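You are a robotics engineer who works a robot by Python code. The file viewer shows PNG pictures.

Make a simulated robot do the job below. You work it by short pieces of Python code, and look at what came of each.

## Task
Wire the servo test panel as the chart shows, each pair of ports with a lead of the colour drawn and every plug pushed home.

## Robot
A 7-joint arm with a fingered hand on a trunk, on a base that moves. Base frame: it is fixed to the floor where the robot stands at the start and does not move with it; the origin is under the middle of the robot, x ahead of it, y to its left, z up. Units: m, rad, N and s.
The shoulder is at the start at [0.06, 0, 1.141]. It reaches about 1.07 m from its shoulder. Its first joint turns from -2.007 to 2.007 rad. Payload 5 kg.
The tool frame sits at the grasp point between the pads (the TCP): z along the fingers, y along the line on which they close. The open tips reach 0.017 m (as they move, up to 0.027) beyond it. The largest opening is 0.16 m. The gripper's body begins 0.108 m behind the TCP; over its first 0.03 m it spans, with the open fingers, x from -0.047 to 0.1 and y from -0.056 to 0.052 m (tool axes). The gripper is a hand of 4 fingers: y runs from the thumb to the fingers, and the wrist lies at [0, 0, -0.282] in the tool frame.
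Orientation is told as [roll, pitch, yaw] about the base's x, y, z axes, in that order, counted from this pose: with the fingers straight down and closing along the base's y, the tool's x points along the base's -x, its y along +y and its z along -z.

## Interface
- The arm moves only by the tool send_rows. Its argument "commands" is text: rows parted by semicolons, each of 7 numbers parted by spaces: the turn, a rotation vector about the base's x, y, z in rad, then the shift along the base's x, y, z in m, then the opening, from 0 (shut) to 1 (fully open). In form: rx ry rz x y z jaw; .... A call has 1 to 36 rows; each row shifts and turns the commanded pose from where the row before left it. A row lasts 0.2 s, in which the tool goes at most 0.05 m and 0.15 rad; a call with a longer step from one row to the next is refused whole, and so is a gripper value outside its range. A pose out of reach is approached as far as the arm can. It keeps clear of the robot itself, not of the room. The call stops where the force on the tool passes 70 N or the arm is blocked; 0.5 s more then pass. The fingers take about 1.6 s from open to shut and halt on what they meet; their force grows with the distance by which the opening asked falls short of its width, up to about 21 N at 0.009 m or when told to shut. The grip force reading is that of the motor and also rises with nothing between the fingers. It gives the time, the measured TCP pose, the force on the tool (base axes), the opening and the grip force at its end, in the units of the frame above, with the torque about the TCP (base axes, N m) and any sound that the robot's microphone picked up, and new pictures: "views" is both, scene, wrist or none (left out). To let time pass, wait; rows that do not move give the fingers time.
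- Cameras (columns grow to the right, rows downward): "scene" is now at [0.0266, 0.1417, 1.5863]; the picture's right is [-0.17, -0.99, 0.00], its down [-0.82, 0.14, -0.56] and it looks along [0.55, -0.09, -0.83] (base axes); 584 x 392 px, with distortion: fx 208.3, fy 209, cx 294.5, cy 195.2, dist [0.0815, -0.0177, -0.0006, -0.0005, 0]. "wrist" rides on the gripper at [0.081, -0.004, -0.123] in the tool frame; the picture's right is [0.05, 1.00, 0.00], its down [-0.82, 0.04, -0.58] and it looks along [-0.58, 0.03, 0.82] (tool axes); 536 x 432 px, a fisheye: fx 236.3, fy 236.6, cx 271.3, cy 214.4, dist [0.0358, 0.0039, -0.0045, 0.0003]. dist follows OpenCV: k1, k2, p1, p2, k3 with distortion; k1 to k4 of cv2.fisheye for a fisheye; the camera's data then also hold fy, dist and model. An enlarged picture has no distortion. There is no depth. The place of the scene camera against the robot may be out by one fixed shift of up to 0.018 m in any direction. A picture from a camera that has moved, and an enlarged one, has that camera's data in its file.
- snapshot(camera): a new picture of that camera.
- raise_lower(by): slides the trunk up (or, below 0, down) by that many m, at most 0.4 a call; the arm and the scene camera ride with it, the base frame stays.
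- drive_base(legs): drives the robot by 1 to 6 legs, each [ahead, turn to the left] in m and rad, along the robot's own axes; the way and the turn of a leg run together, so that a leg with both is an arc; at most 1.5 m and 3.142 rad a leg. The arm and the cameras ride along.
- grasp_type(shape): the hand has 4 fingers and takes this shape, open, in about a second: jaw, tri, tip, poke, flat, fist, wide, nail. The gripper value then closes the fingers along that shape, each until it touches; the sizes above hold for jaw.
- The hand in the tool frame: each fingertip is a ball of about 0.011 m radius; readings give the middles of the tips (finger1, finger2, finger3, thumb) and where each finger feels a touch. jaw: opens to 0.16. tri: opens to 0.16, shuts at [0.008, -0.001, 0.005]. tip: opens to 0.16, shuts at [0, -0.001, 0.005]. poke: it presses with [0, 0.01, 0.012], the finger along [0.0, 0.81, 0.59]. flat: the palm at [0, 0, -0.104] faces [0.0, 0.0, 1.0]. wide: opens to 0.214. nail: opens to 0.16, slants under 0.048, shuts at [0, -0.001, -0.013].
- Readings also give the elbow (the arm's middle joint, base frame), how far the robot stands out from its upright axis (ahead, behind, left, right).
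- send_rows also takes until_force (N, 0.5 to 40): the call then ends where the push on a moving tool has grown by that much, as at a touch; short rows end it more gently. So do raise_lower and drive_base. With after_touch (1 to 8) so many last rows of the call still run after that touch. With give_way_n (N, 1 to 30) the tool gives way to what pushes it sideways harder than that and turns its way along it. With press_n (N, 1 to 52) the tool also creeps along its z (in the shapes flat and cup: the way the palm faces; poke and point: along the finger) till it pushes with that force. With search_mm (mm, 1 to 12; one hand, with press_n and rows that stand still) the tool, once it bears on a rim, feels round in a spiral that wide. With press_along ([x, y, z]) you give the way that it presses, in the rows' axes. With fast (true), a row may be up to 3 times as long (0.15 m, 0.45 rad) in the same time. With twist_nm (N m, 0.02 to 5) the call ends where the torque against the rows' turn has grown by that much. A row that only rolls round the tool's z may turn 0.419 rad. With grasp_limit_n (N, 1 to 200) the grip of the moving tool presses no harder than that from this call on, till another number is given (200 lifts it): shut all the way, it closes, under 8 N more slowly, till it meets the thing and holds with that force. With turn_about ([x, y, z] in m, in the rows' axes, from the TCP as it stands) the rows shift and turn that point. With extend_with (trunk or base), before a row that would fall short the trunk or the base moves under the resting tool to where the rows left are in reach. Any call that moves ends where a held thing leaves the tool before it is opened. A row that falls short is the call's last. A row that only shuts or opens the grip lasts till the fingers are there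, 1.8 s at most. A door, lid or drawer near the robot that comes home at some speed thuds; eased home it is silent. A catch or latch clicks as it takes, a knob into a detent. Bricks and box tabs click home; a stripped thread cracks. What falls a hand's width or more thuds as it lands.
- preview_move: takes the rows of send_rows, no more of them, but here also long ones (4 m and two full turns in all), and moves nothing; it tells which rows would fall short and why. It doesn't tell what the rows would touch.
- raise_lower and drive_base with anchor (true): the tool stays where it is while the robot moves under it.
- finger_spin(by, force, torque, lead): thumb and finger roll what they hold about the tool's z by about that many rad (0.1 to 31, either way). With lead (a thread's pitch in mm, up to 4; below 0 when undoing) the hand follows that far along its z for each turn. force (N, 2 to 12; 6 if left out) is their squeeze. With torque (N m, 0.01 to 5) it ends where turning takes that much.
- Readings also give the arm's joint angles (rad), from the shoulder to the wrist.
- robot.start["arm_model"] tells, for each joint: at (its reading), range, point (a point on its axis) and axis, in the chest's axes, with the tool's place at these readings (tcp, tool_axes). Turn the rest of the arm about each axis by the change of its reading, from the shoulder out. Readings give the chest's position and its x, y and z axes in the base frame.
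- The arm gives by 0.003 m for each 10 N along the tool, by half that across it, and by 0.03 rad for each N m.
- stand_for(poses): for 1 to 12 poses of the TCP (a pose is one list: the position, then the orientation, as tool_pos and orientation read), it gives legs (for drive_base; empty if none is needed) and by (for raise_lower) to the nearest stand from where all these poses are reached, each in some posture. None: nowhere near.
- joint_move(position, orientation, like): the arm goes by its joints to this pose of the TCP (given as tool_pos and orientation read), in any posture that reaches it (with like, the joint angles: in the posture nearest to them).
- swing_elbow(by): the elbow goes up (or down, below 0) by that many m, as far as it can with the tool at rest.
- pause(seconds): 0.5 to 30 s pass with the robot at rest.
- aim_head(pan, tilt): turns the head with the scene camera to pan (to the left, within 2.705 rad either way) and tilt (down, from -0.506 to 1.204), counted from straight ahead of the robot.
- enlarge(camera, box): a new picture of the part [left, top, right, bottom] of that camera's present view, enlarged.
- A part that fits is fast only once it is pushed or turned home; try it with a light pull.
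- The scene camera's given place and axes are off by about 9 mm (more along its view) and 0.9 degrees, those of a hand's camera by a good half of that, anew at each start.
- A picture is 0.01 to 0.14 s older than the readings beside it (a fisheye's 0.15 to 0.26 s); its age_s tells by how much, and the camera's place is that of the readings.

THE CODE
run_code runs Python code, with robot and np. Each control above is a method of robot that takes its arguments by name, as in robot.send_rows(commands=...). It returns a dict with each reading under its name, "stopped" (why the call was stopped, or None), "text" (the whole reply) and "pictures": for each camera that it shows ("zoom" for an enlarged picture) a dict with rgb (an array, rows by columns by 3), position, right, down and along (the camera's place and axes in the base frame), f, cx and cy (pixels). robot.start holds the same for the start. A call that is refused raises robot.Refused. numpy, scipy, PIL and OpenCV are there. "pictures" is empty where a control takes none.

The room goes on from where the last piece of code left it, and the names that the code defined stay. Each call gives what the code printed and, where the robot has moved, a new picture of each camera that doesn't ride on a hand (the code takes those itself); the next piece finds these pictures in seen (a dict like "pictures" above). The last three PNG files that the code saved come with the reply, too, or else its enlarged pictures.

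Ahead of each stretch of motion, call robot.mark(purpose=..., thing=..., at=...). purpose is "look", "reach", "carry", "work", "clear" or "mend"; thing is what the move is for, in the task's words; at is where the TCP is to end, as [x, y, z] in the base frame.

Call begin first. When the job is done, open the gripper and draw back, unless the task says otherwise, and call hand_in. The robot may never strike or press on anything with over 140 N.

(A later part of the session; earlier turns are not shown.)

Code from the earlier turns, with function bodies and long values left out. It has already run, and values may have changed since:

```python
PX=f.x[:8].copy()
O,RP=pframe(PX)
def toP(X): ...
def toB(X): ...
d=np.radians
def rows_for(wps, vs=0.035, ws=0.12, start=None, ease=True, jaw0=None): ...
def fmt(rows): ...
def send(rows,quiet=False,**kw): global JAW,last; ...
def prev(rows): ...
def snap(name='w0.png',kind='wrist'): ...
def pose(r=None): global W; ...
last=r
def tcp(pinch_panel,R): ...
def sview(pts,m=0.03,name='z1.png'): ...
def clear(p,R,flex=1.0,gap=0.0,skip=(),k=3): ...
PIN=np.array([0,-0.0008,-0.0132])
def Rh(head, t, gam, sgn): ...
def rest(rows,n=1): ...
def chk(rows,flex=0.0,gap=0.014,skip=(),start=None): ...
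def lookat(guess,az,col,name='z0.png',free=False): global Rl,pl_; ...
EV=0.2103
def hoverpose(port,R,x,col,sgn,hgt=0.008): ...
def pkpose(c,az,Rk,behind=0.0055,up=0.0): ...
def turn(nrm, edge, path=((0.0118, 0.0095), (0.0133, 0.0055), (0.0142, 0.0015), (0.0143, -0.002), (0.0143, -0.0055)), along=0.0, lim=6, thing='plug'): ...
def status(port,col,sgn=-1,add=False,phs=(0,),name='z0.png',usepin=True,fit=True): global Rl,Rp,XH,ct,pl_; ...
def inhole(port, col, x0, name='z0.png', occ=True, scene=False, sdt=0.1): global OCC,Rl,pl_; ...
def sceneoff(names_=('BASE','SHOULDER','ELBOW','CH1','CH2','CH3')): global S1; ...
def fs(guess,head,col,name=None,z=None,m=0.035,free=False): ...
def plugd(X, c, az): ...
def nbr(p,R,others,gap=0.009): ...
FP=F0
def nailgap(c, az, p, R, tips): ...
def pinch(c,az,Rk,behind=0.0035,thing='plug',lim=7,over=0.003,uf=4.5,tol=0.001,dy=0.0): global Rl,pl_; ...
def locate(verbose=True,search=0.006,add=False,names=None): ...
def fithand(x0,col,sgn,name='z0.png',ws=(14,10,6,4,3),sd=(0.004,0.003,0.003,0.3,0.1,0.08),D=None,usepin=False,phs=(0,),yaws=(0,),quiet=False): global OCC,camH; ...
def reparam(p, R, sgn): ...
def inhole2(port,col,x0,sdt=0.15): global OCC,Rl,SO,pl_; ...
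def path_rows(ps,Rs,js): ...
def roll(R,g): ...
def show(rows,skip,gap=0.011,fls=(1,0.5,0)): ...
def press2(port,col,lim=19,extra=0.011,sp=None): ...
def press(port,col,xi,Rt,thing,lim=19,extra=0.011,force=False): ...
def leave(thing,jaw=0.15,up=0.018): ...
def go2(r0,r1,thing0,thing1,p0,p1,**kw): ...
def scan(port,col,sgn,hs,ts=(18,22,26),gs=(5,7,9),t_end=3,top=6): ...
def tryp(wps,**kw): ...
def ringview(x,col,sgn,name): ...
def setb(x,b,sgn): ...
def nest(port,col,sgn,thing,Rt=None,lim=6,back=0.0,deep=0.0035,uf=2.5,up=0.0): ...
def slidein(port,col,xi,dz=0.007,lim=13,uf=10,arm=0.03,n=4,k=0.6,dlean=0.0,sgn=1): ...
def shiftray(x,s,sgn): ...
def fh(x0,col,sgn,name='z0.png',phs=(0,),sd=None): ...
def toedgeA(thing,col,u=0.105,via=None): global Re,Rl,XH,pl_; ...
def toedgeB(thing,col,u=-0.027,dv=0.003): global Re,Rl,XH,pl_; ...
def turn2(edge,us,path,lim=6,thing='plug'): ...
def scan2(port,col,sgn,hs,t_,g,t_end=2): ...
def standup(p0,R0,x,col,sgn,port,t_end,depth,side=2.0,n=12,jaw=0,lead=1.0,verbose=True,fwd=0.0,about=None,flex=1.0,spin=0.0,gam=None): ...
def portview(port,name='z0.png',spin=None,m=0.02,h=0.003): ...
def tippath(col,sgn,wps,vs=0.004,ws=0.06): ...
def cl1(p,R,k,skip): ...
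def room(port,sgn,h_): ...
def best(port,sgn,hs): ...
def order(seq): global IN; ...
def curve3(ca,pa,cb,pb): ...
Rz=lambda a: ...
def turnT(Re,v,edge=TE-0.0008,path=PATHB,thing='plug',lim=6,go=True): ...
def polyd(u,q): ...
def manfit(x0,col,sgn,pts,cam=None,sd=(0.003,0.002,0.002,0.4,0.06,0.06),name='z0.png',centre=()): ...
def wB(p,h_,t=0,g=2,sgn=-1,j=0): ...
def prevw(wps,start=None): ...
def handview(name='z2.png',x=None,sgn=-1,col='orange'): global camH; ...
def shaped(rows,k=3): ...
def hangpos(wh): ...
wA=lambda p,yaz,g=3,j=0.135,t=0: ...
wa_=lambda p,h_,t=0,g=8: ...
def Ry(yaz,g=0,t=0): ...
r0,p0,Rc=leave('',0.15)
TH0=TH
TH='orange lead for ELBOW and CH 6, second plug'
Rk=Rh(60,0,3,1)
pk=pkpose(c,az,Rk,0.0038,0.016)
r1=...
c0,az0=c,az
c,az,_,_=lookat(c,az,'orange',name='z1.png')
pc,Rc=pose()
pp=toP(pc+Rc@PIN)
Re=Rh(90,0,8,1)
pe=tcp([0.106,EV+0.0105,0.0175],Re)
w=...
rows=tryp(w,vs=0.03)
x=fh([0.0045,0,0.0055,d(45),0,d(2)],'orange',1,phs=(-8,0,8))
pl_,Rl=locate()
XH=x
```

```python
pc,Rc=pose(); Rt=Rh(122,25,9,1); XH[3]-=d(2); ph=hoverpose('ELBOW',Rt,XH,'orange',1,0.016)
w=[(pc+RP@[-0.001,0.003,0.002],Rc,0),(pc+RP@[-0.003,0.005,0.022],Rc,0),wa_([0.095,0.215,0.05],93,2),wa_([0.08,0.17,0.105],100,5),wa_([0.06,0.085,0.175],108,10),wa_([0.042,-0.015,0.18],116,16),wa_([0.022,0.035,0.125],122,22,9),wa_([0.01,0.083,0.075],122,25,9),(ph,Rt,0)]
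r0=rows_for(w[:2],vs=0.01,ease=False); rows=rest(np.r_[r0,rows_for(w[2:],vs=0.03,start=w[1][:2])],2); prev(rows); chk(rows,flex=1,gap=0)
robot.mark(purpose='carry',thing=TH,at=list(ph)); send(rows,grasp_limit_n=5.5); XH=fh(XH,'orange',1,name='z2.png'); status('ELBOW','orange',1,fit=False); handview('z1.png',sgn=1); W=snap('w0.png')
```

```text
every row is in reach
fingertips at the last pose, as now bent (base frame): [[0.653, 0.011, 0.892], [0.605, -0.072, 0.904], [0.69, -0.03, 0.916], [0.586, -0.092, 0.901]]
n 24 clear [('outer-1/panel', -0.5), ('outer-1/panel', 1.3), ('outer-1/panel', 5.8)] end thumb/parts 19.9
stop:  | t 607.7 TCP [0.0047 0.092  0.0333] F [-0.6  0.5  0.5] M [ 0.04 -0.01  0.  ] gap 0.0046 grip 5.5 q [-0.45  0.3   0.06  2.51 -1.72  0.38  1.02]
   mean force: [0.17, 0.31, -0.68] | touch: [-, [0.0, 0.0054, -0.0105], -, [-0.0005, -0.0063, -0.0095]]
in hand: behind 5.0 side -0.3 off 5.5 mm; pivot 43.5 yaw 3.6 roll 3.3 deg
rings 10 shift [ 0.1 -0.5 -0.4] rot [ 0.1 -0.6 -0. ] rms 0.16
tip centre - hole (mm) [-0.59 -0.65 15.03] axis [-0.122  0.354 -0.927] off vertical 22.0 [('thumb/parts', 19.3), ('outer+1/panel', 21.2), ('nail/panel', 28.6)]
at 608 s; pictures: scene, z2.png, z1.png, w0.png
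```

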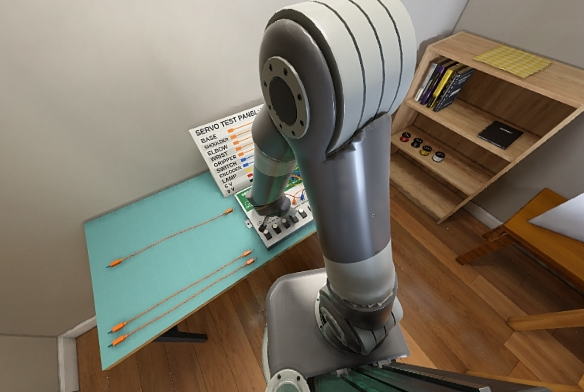

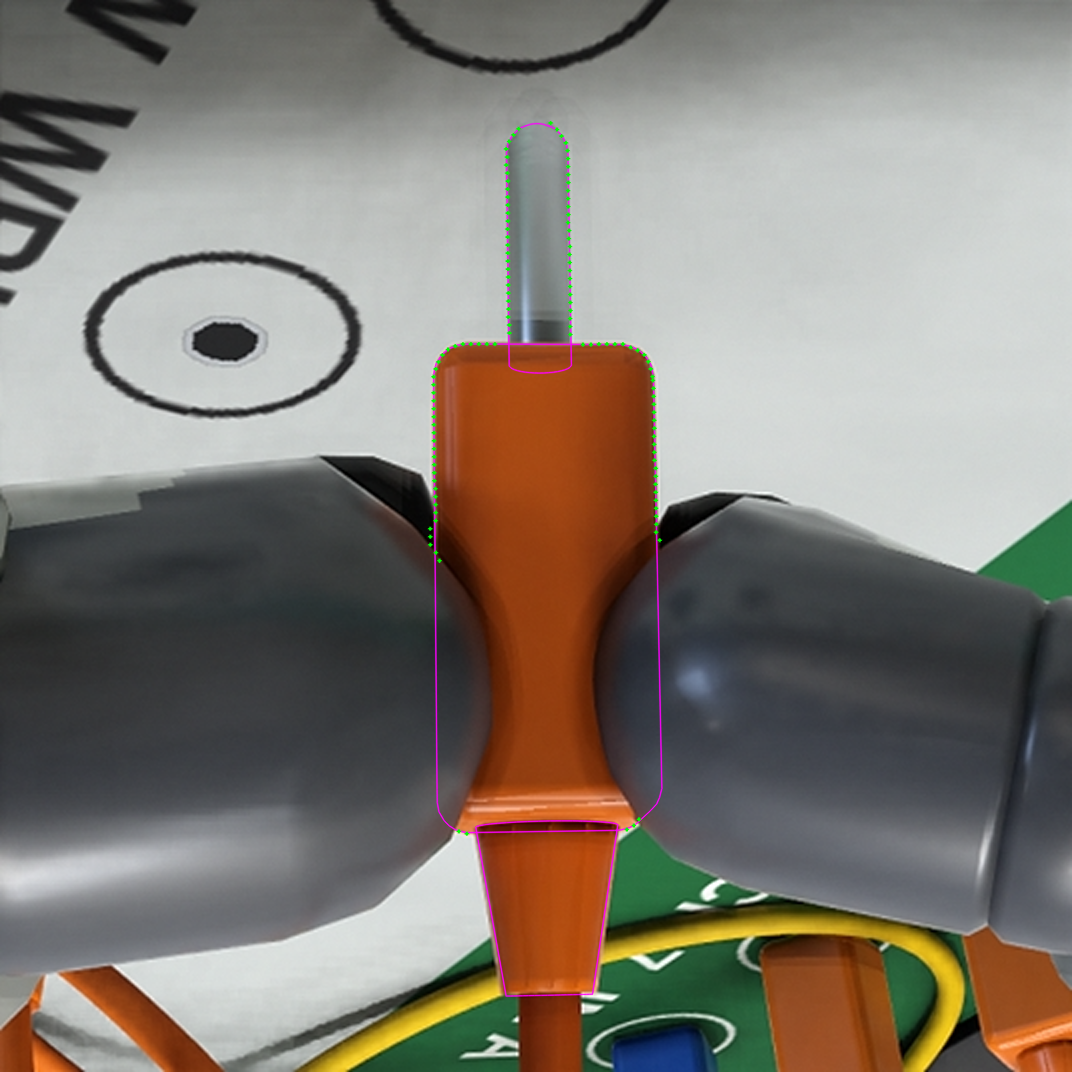

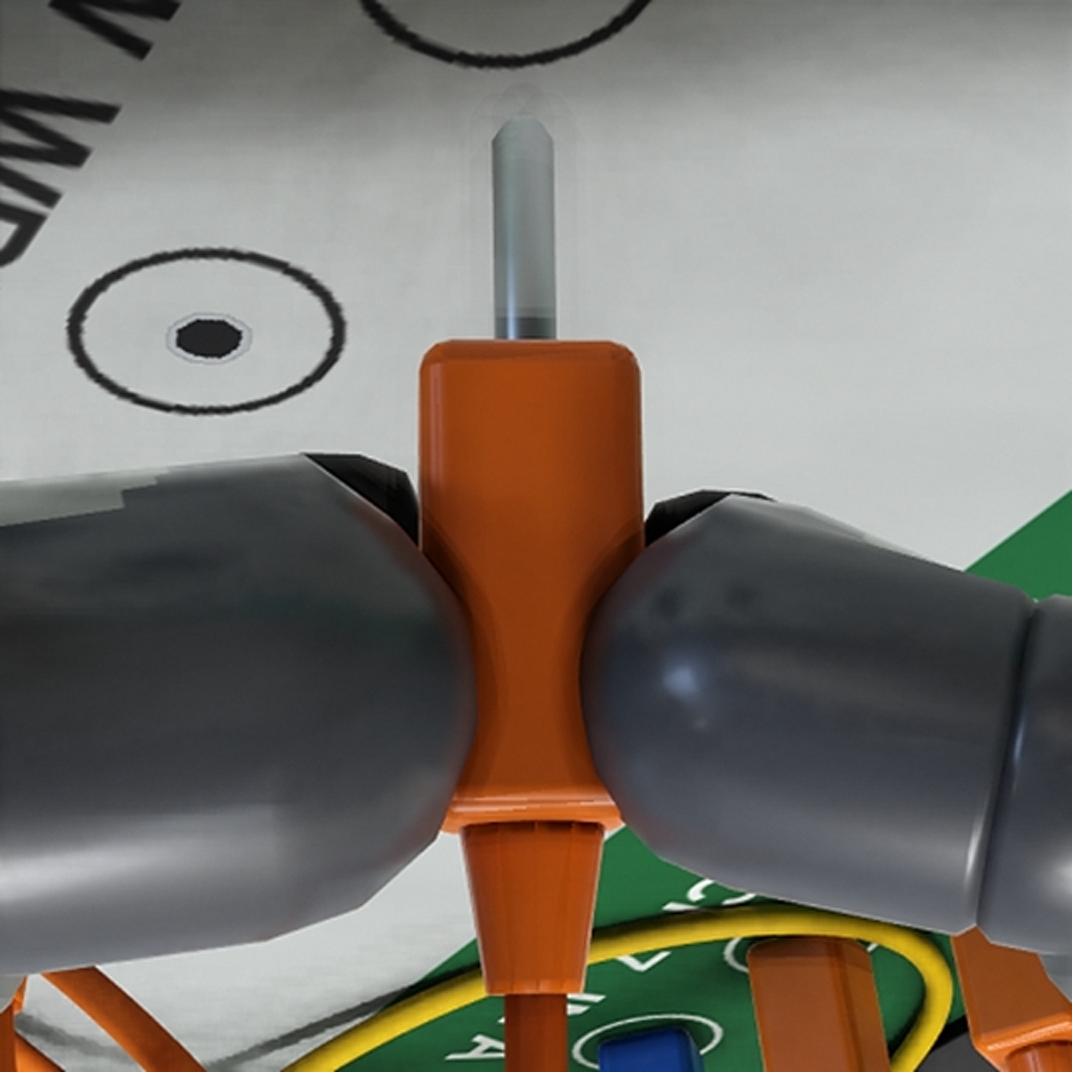

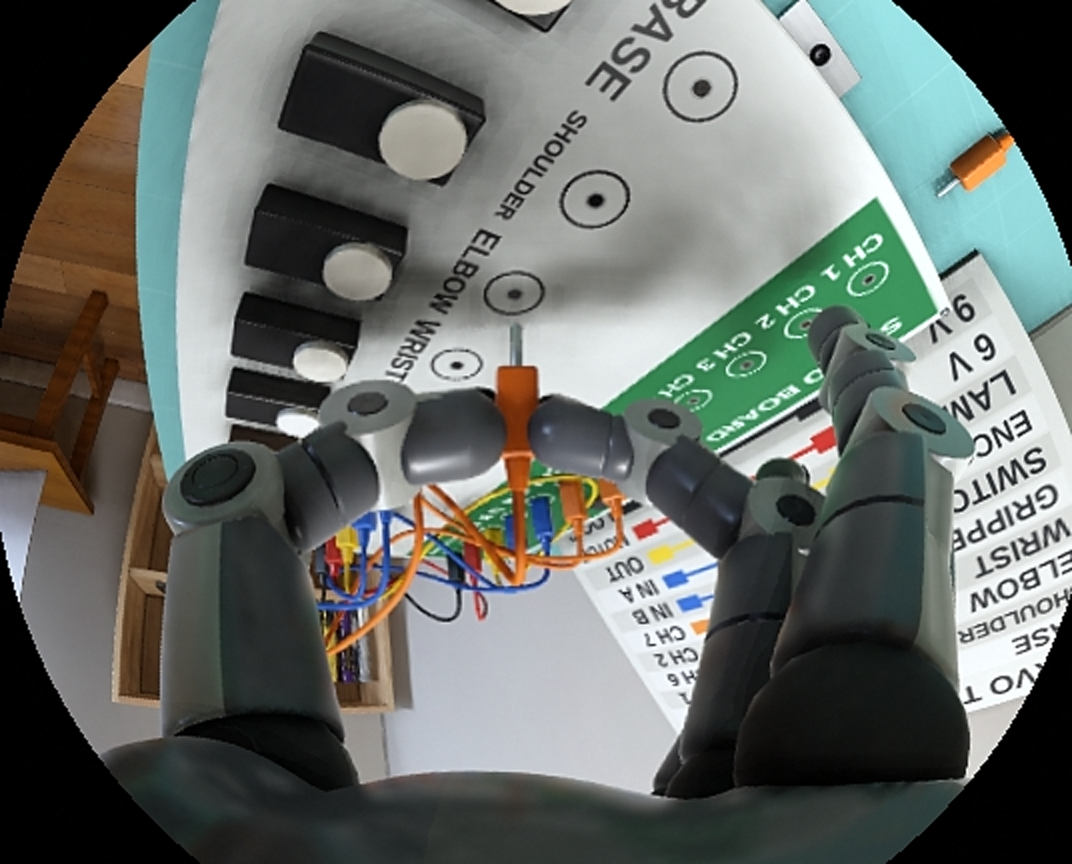

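```python
pts=[(1,522,116),(1,492,160),(1,553,160),(1,494,300),(1,555,300),(0,450,340),(0,470,340),(0,580,341),(0,605,341),(0,419,380),(0,420,440),(0,420,520),(0,640,380),(0,642,440),(0,645,520),(0,452,832),(0,610,830),(2,464,850),(2,601,850),(2,490,993),(2,575,993)]
XH=manfit(XH,'orange',1,pts,name='z1.png'); status('ELBOW','orange',1,fit=False); nest('ELBOW','orange',1,TH,lim=5,uf=2.8)
```

```text
in hand: behind 5.0 side -0.3 off 5.5 mm; pivot 43.2 yaw 3.6 roll 3.5 deg [ 0.5  0.  -0.5 -0.1 -0.7  0.1 -0.1 -0.3 -0.2 -0.1 -0.6 -0.2 -0.2  0.2
  0.8  0.1  0.8  0.6  0.3  0.5 -1.   0.  -0.  -0.  -0.   0.   0.1]
rings 10 shift [ 0.1 -0.5 -0.4] rot [ 0.1 -0.6 -0. ] rms 0.17
tip centre - hole (mm) [-0.69 -0.5  15.06] axis [-0.124  0.358 -0.926] off vertical 22.2 [('thumb/parts', 19.3), ('outer+1/panel', 21.2), ('nail/panel', 28.6)]
stop: stopped in row 8: the force on the tool changed by as much as was aske | t 609.9 TCP [0.0066 0.0917 0.0183] F [-1.  -0.1  1.2] M [-0.02  0.01  0.06] gap 0.0049 grip 5.0 q [-0.44  0.35  0.06  2.5  -1.86  0.39  1.16]
   touch: [-, [0.0001, 0.005, -0.0111], -, [0.0028, -0.0073, -0.0068]]
rings 6 shift [-0.3 -1.6 -0.5] rot [ 0.7 -0.3 -1.1] rms 0.31
tip centre - hole (mm) [ 0.63 -0.29 -1.01] axis [-0.125  0.358 -0.925] off vertical 22.3 [('outer+1/panel', 5.1), ('thumb/parts', 6.0), ('nail/panel', 12.5)]
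at 610 s; pictures: scene, z1.png, z0.png
```

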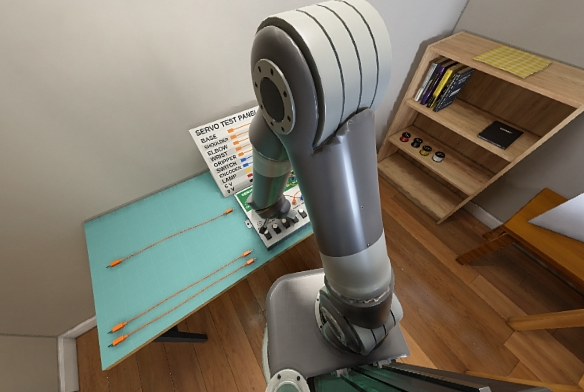

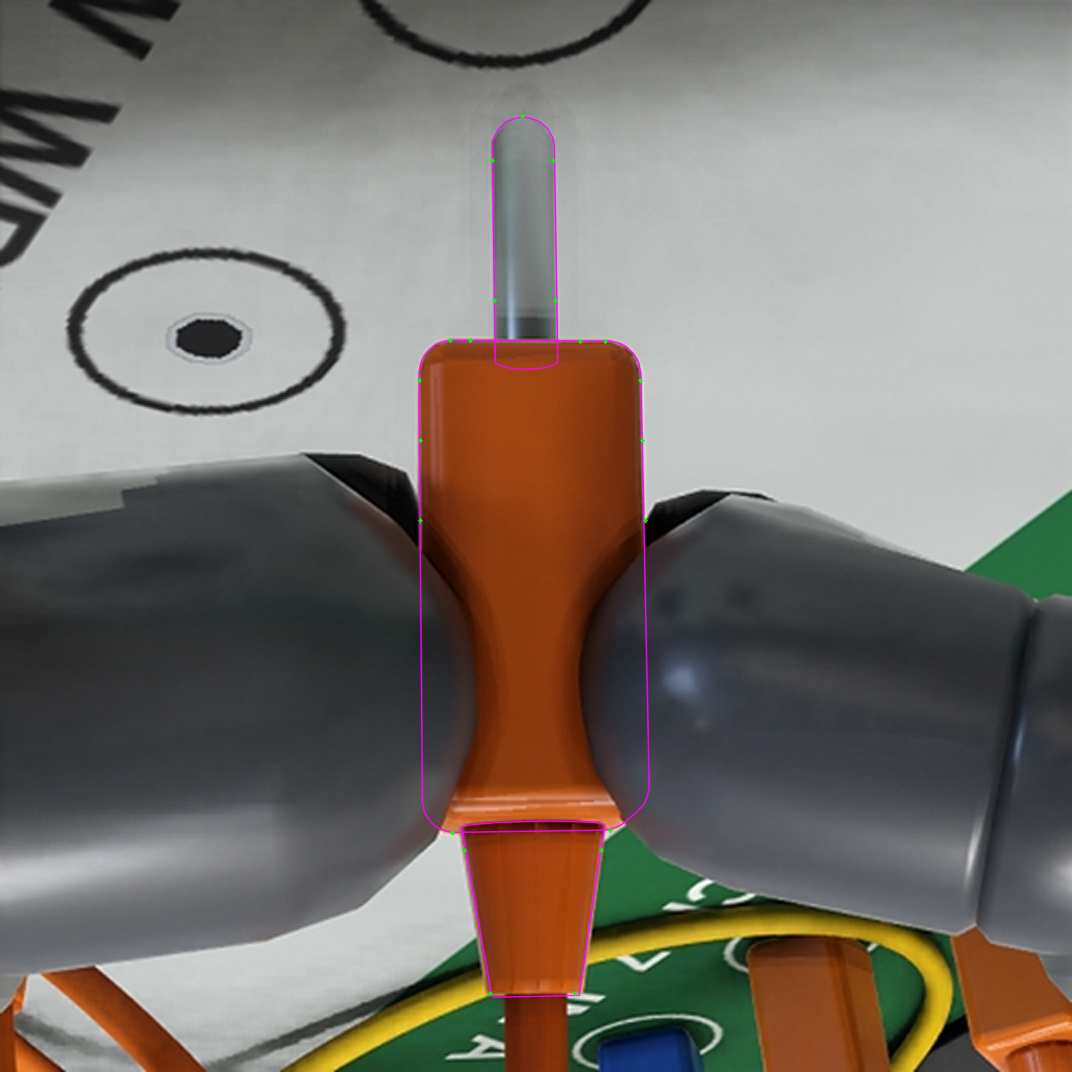

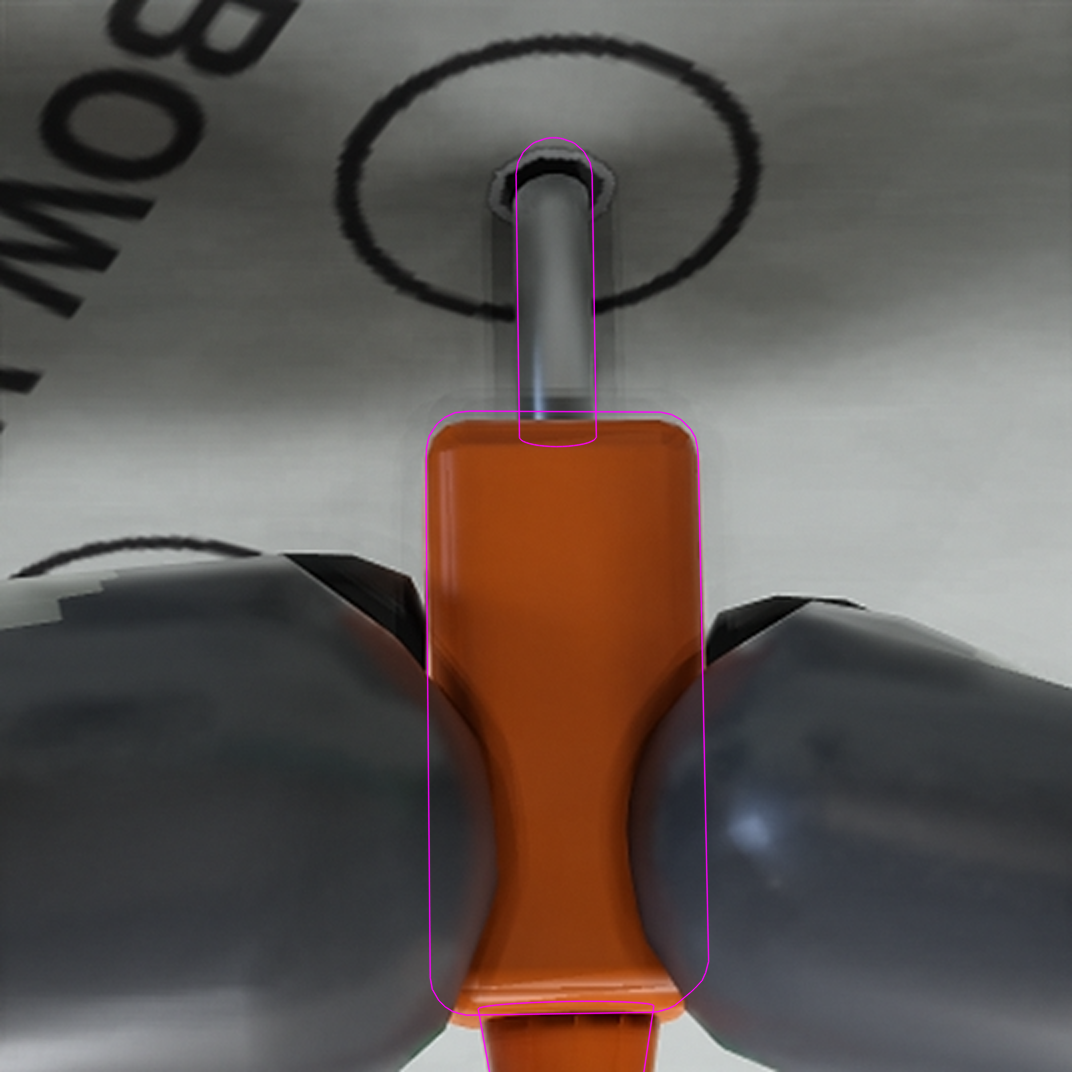

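```python
XH[0]-=0.0005; status('ELBOW','orange',1,fit=False)
rows,x1=standup(pl_,Rl,XH,'orange',1,'ELBOW',2,0.002,gam=5.5,spin=2); t=robot.preview_move(commands=fmt(rows))['text']; print(t[:80])
if standup.worst>2 and t.startswith('every'):
    robot.mark(purpose='work',thing=TH,at=list(standup.end[0])); send(rest(rows,1),grasp_limit_n=5,until_force=7)
    xi=inhole('ELBOW','orange',[0.0113,PX[3]+d(124),0,0],sdt=0.02)
```

```text
rings 6 shift [-0.3 -1.6 -0.5] rot [ 0.8 -0.3 -1.1] rms 0.31
tip centre - hole (mm) [ 0.7  -0.47 -0.55] axis [-0.125  0.358 -0.925] off vertical 22.3 [('outer+1/panel', 5.1), ('thumb/parts', 6.0), ('nail/panel', 12.5)]
pivot by 45 side 0.5 [('outer+1/panel', 5.1), ('outer+1/panel', 6.1), ('thumb/parts', 5.3), ('thumb/parts', 5.5), ('thumb/parts', 6.6)] roll 5.5 | 5.5 lower: [('thumb/parts', 1.1), ('outer+1/panel', 2.4), ('outer-1/panel', 4.4)] open [('thumb/parts', 1.3)] [('thumb/parts', 1.3)]
every row is in reach
fingertips at the last pose, as now bent (base frame): [[0
stop:  | t 612.7 TCP [-0.0015  0.1082  0.0167] F [-0.3 -1.1  0.5] M [ 0.    0.   -0.04] gap 0.005 grip 5.2 q [ 0.29  0.45  0.64  2.33 -0.7   0.48 -0.3 ]
   touch: [-, [-0.0008, 0.005, -0.0069], -, [-0.0021, -0.0081, -0.0048]]
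ELBOW gap 11.49 mm spin 123 tilt u -2.1 v 0.5 deg n 91 score 68 pinch [-3.3  3.7 29.1]
at 613 s; pictures: scene, z0.png
```

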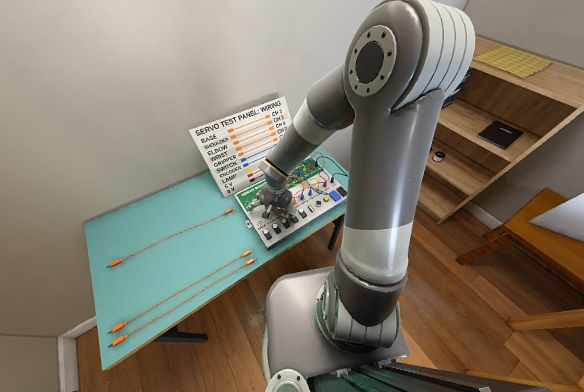

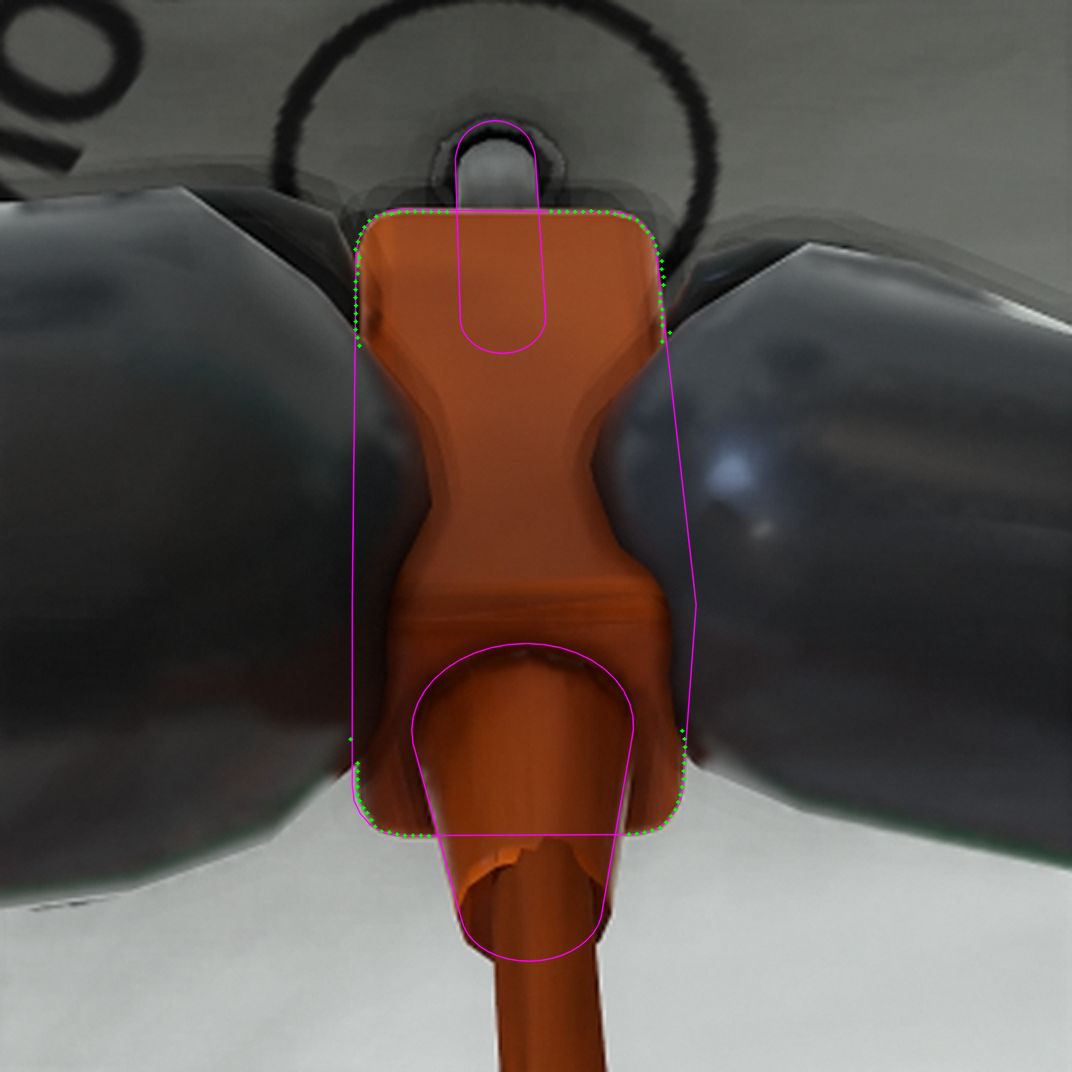

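```python
rows=slidein('ELBOW','orange',xi,dz=0.0052,sgn=1,k=0.5,dlean=1); send(rows,grasp_limit_n=13,until_force=10)
xi=inhole('ELBOW','orange',[0.0065,xi[1],0,0],sdt=0.02,name='z2.png')
if xi[0]<0.0079 and np.hypot(*xi[2:])<d(4): x=press('ELBOW','orange',xi,Rh(124,0,3,1),TH)
```

```text
n 5 clear [('thumb/parts', 2.0), ('thumb/parts', 3.3), ('thumb/parts', 4.6)] end thumb/parts 2.0
lean 2.5 -> 1.5
stop:  | t 614.0 TCP [1.000e-04 1.081e-01 1.040e-02] F [-1.  -0.1  5.1] M [ 0.    0.05 -0.01] gap 0.0039 grip 12.4 q [ 0.3   0.47  0.64  2.31 -0.69  0.48 -0.32]
   touch: [-, [-0.0016, 0.0038, -0.0041], -, [-0.0007, -0.0081, -0.0028]]
ELBOW gap 5.62 mm spin 120 tilt u -0.6 v 1.6 deg n 88 score 60 pinch [-3.   4.5 24.2]
n 5 clear [('thumb/parts', 2.8), ('thumb/parts', 8.4), ('thumb/parts', 13.7)] end thumb/parts 19.0
stop:  | t 615.7 TCP [0.0038 0.1029 0.026 ] F [-0.4  0.  -0.1] M [-0.03  0.01  0.03] gap 0.0208 grip 0.1 q [ 0.32  0.46  0.68  2.27 -0.68  0.6  -0.41]
   mean force: [0.09, -0.51, 0.45]
ELBOW gap 5.79 mm spin 124 tilt u 1.0 v 1.0 deg n 162 score 117 pinch [ 0.6 -0.6 38.9]
stop: stopped in row 10: the force on the tool changed by as much as was ask | t 619.1 TCP [0.0022 0.1043 0.0205] F [ 0.2 -0.6  2.9] M [0.01 0.02 0.  ] gap 0.0029 grip 21.1 q [ 0.3   0.47  0.66  2.27 -0.69  0.58 -0.4 ]
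   touch: [-, [0.0007, 0.0041, -0.0035], -, [0.0014, -0.0089, -0.0031]] | heard: snap
ELBOW gap 0.04 mm spin 124 tilt u -0.9 v 0.9 deg n 137 score 111 pinch [ 0.5 -0.4 33.3]
['6V', 'MOTOR', '9V', 'LOGIC', 'OUT', 'LAMP', 'INB', 'SWITCH', 'INA', 'ENCODER', 'CH7', 'GRIPPER', 'CH6', 'ELBOW']
at 619 s; pictures: scene, z2.png, z1.png, z0.png
```

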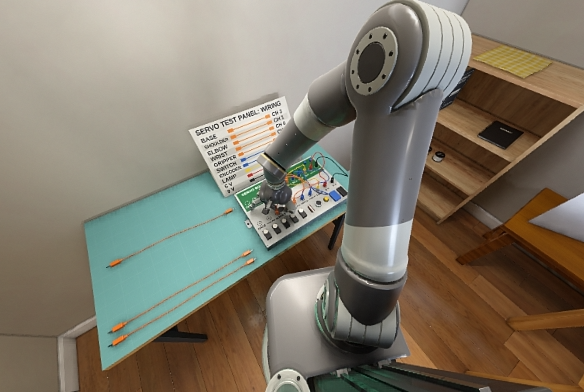

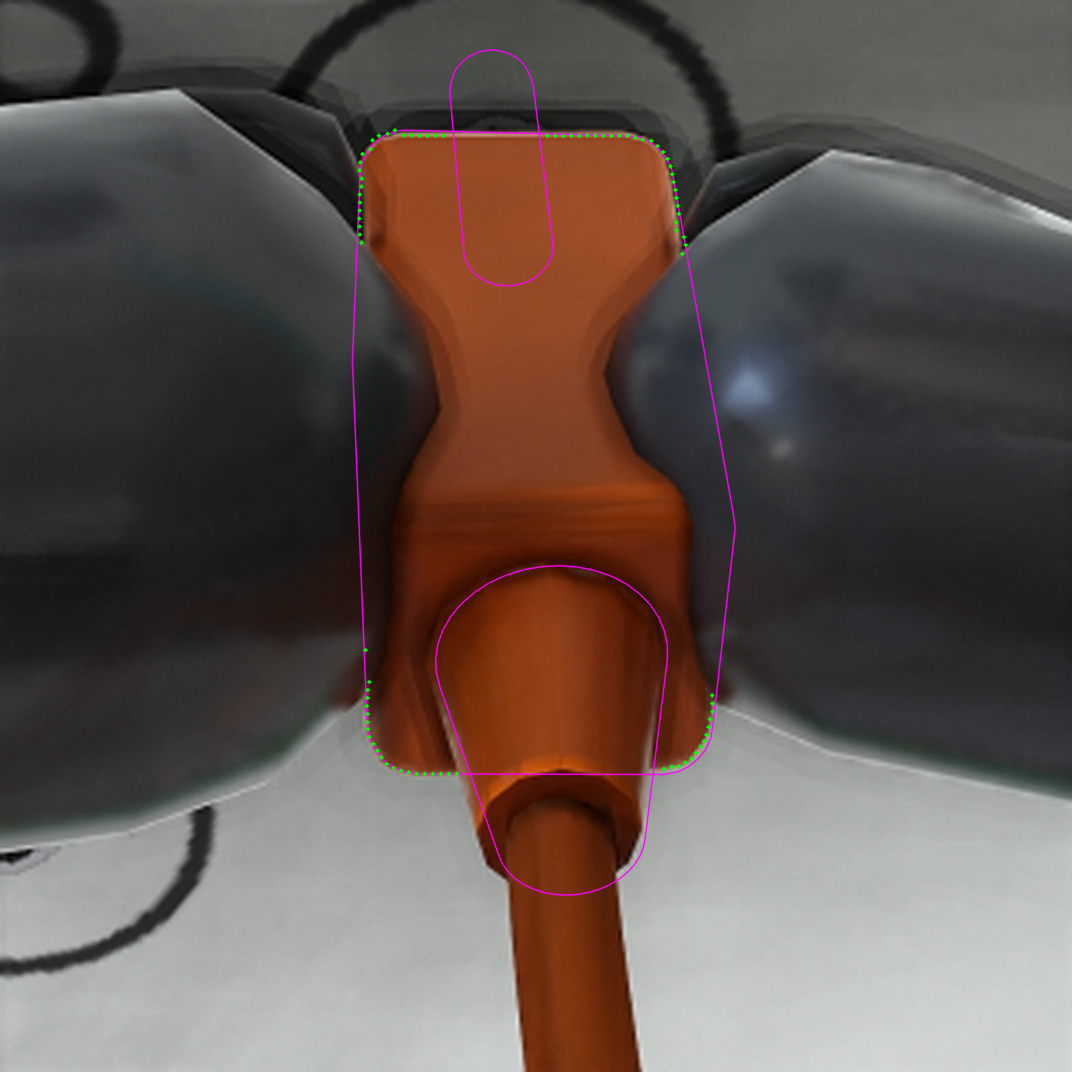

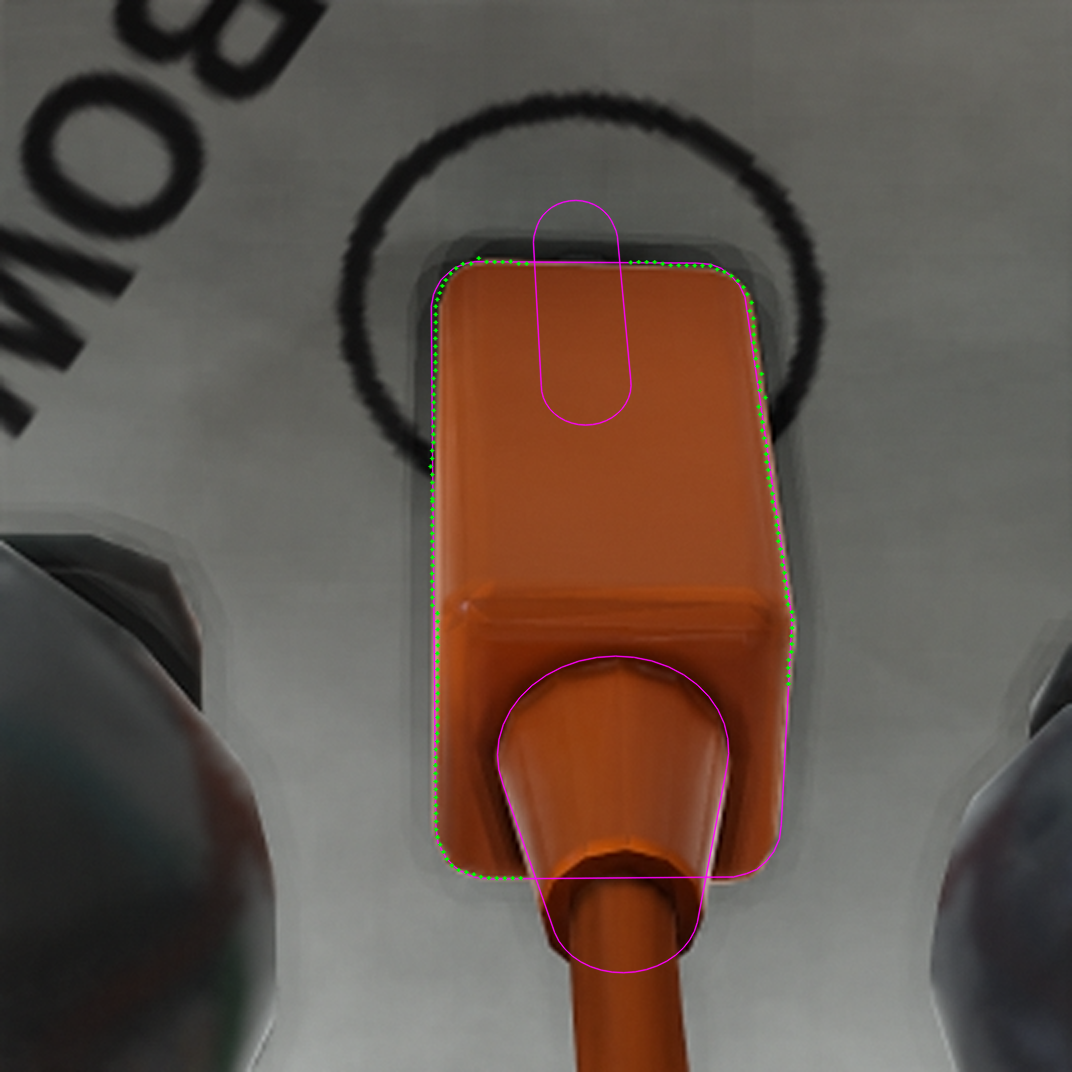

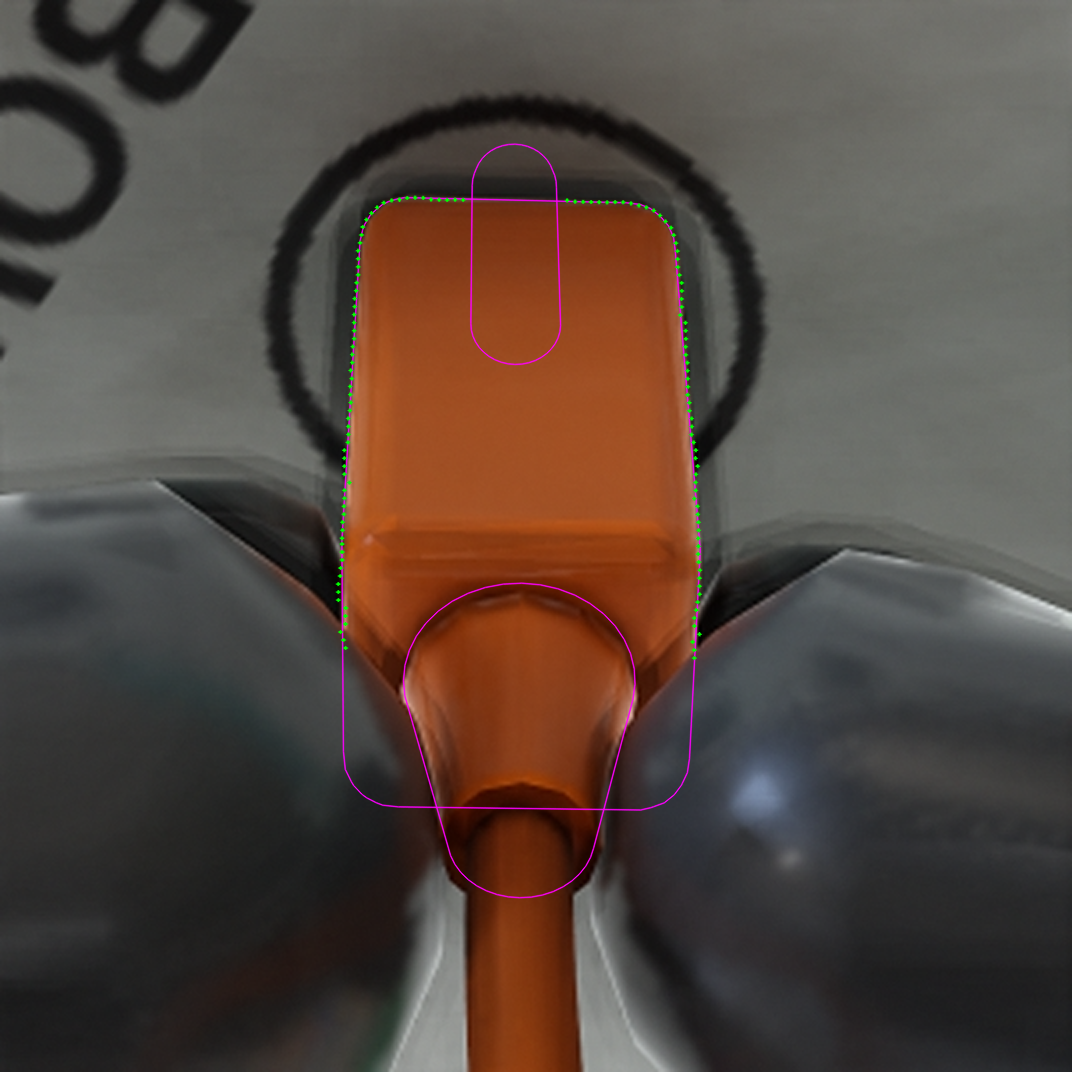

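```python
SO=sceneoff(('BASE','CH1','CH2'))
for n_,h_ in (('orA',-89.5),('orB',-93),('orC',-92)): FP[n_]=fs(FP[n_][0],h_,'orange',name=None)
c,az=FP['orA']
for hh in (-90,-80,-75,-72,-70,-65):
    Rk=Rh(hh,0,3,-1); p=pkpose(c,az,Rk,0.004); print(hh,[(a,float(b)) for a,b in clear(p,Rk,0,0.012,k=9) if 'table' not in a][:2],[(a,float(b)) for a,b in clear(p,Rk,1,0,k=9) if 'table' not in a][:2],nailgap(c,az,p,Rk,[[0,0,0],[0,0.0215,0],[0,0,0],[0,-0.0243,0]]))
c,az=FP['orB']; Rk=Rh(-93,0,3,-1)
for up in (0,0.004,0.006,0.008,0.01): print(up,nbr(pkpose(c,az,Rk,0.004,up),Rk,['orC'],gap=0.011))
for du in (0.02,0.03,0.035,0.04): print(du,nbr(pkpose(c+RP@[du,0,0],az,Rk,0.004),Rk,['orC'],gap=0.011))
cam=sview([toB([-0.13,0.74,-0.03]),toB([0.25,0.2,0.0]),toB([-0.1,0.0,0.0]),toB([0.2,0.72,-0.03])],0.02,name='z1.png')
```

```text
scene off [-0.7  0.2  0. ] 2
orange at [140.5 259.5 -30. ] heading -89.5 pitch 0.0 roll -0.0 n 65 score 64
orange at [-66.6 279.6 -30. ] heading -93.4 pitch -0.0 roll -0.0 n 73 score 69
orange at [-101.6  282.8  -30. ] heading -92.0 pitch 0.0 roll -0.0 n 74 score 68
-90 [('outer-1/chart', -12.5), ('finger/chart', 22.8)] [('outer-1/chart', -11.5), ('finger/chart', 27.5)] [7.6 7.8]
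-80 [('outer-1/chart', -6.5), ('thumb/panel', 25.5)] [('outer-1/chart', -8.1), ('thumb/panel', 26.0)] [6.2 6.5]
-75 [('outer-1/chart', 0.9), ('thumb/panel', 19.3)] [('outer-1/chart', -1.9), ('thumb/panel', 20.1)] [5.4 5.8]
-72 [('outer-1/chart', 5.7), ('thumb/panel', 15.8)] [('outer-1/chart', 2.7), ('thumb/panel', 16.7)] [4.8 5.5]
-70 [('outer-1/chart', 9.1), ('thumb/panel', 13.5)] [('outer-1/chart', 5.7), ('thumb/panel', 14.5)] [4.4 5.3]
-65 [('thumb/panel', 8.3), ('outer-1/chart', 17.5)] [('thumb/panel', 9.5), ('outer-1/chart', 13.4)] [3.3 4.7]
0 {'orC': [-10.2, 0.5, 5.7]}
0.004 {'orC': [-6.3, 3.0, 7.7]}
0.006 {'orC': [-4.3, 4.2, 8.8]}
0.008 {'orC': [-2.3, 5.6, 10.0]}
0.01 {'orC': [-0.3, 7.1, 11.3]}
0.02 {'orC': [-4.7, 0.2, 3.6]}
0.03 {'orC': [1.2, 7.0, 8.9]}
0.035 {'orC': [5.8, 11.1, 12.7]}
0.04 {'orC': [9.4, 15.6, 17.1]}
at 619 s; pictures: z1.png
```

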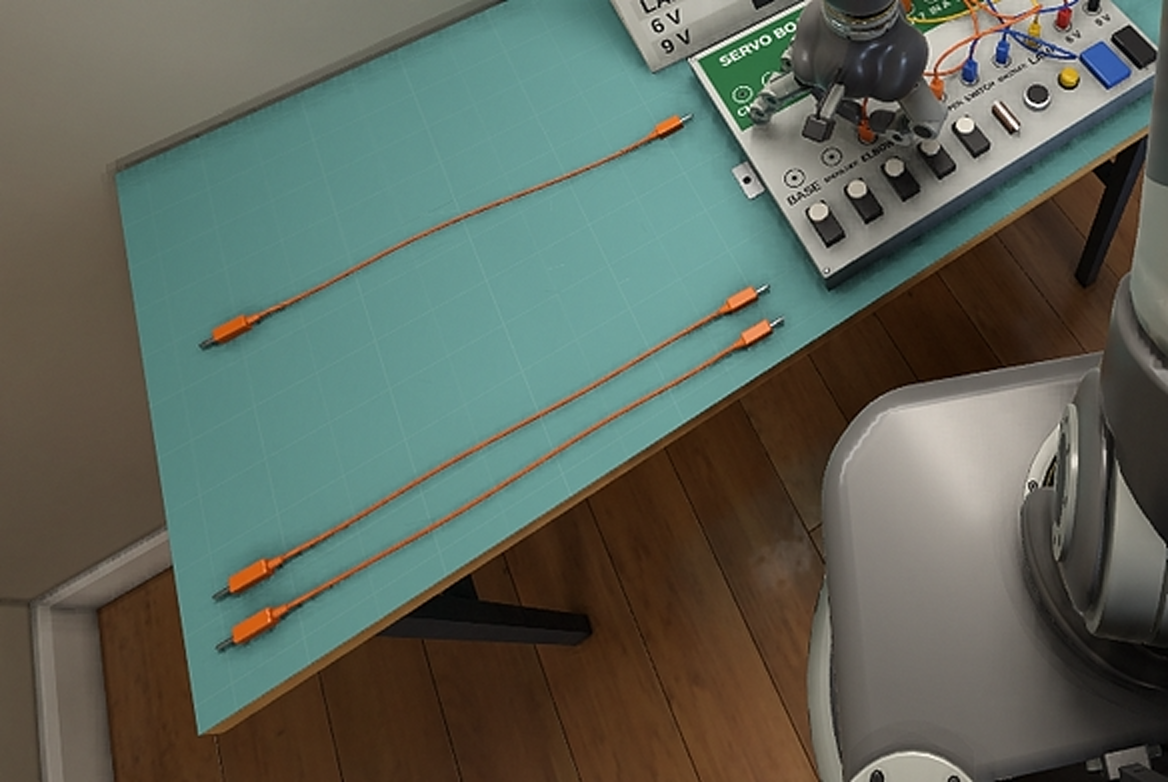

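```python
TH0=TH; TH='orange lead for WRIST and CH 2, first plug'
c,az=FP['orA']; Rk=Rh(-69,0,3,-1); pk=pkpose(c,az,Rk,0.004,0.016); r0,p0,Rc=leave('',0.15)
w=[wA([-0.012,0.135,0.068],33,j=0.15),wA([0.035,0.22,0.06],28,j=0.145),wA([0.11,0.268,0.025],23,j=0.145),(pk,Rk,0.145)]
r1=tryp(w,start=(p0,Rc),jaw0=0.15,ws=0.135); chk(r1,flex=0,gap=0.013,start=(p0,Rc))
go2(r0,r1,TH0,TH,p0,pk); c,az,_,_=lookat(c,az,'orange'); print(nailgap(c,az,pkpose(c,az,Rk,0.004),Rk,last['fingertips'])); W=snap('w0.png')
S1=robot.snapshot(camera='scene')['pictures']['scene']; cam=sview([toB([0.0,0.2,0]),toB([0.15,-0.06,0.06]),toB([-0.03,-0.05,0.0])],0.03,name='z1.png')
```

```text
12 every row is in reach

n 12 clear [('outer-1/chart', 13.3), ('outer-1/chart', 19.2), ('finger/ELBOW', 22.9)] end outer-1/chart 13.3
stop:  | t 622.8 TCP [ 0.1418  0.2638 -0.0238] F [-0.3  0.6  0.1] M [-0.02 -0.    0.  ] gap 0.023 grip 0.0 q [-0.23  0.79  0.52  1.79 -0.78  0.78  0.07]
   mean force: [0.14, -0.25, -0.64]
rings 8 shift [-1.  -1.  -1.2] rot [ 0.   2.6 -0.6] rms 0.34
orange at [140.5 259.6 -30. ] heading -89.7 pitch 0.0 roll -0.1 n 178 score 170
[3.6 5.6]
at 623 s; pictures: scene, z0.png, w0.png, z1.png
```

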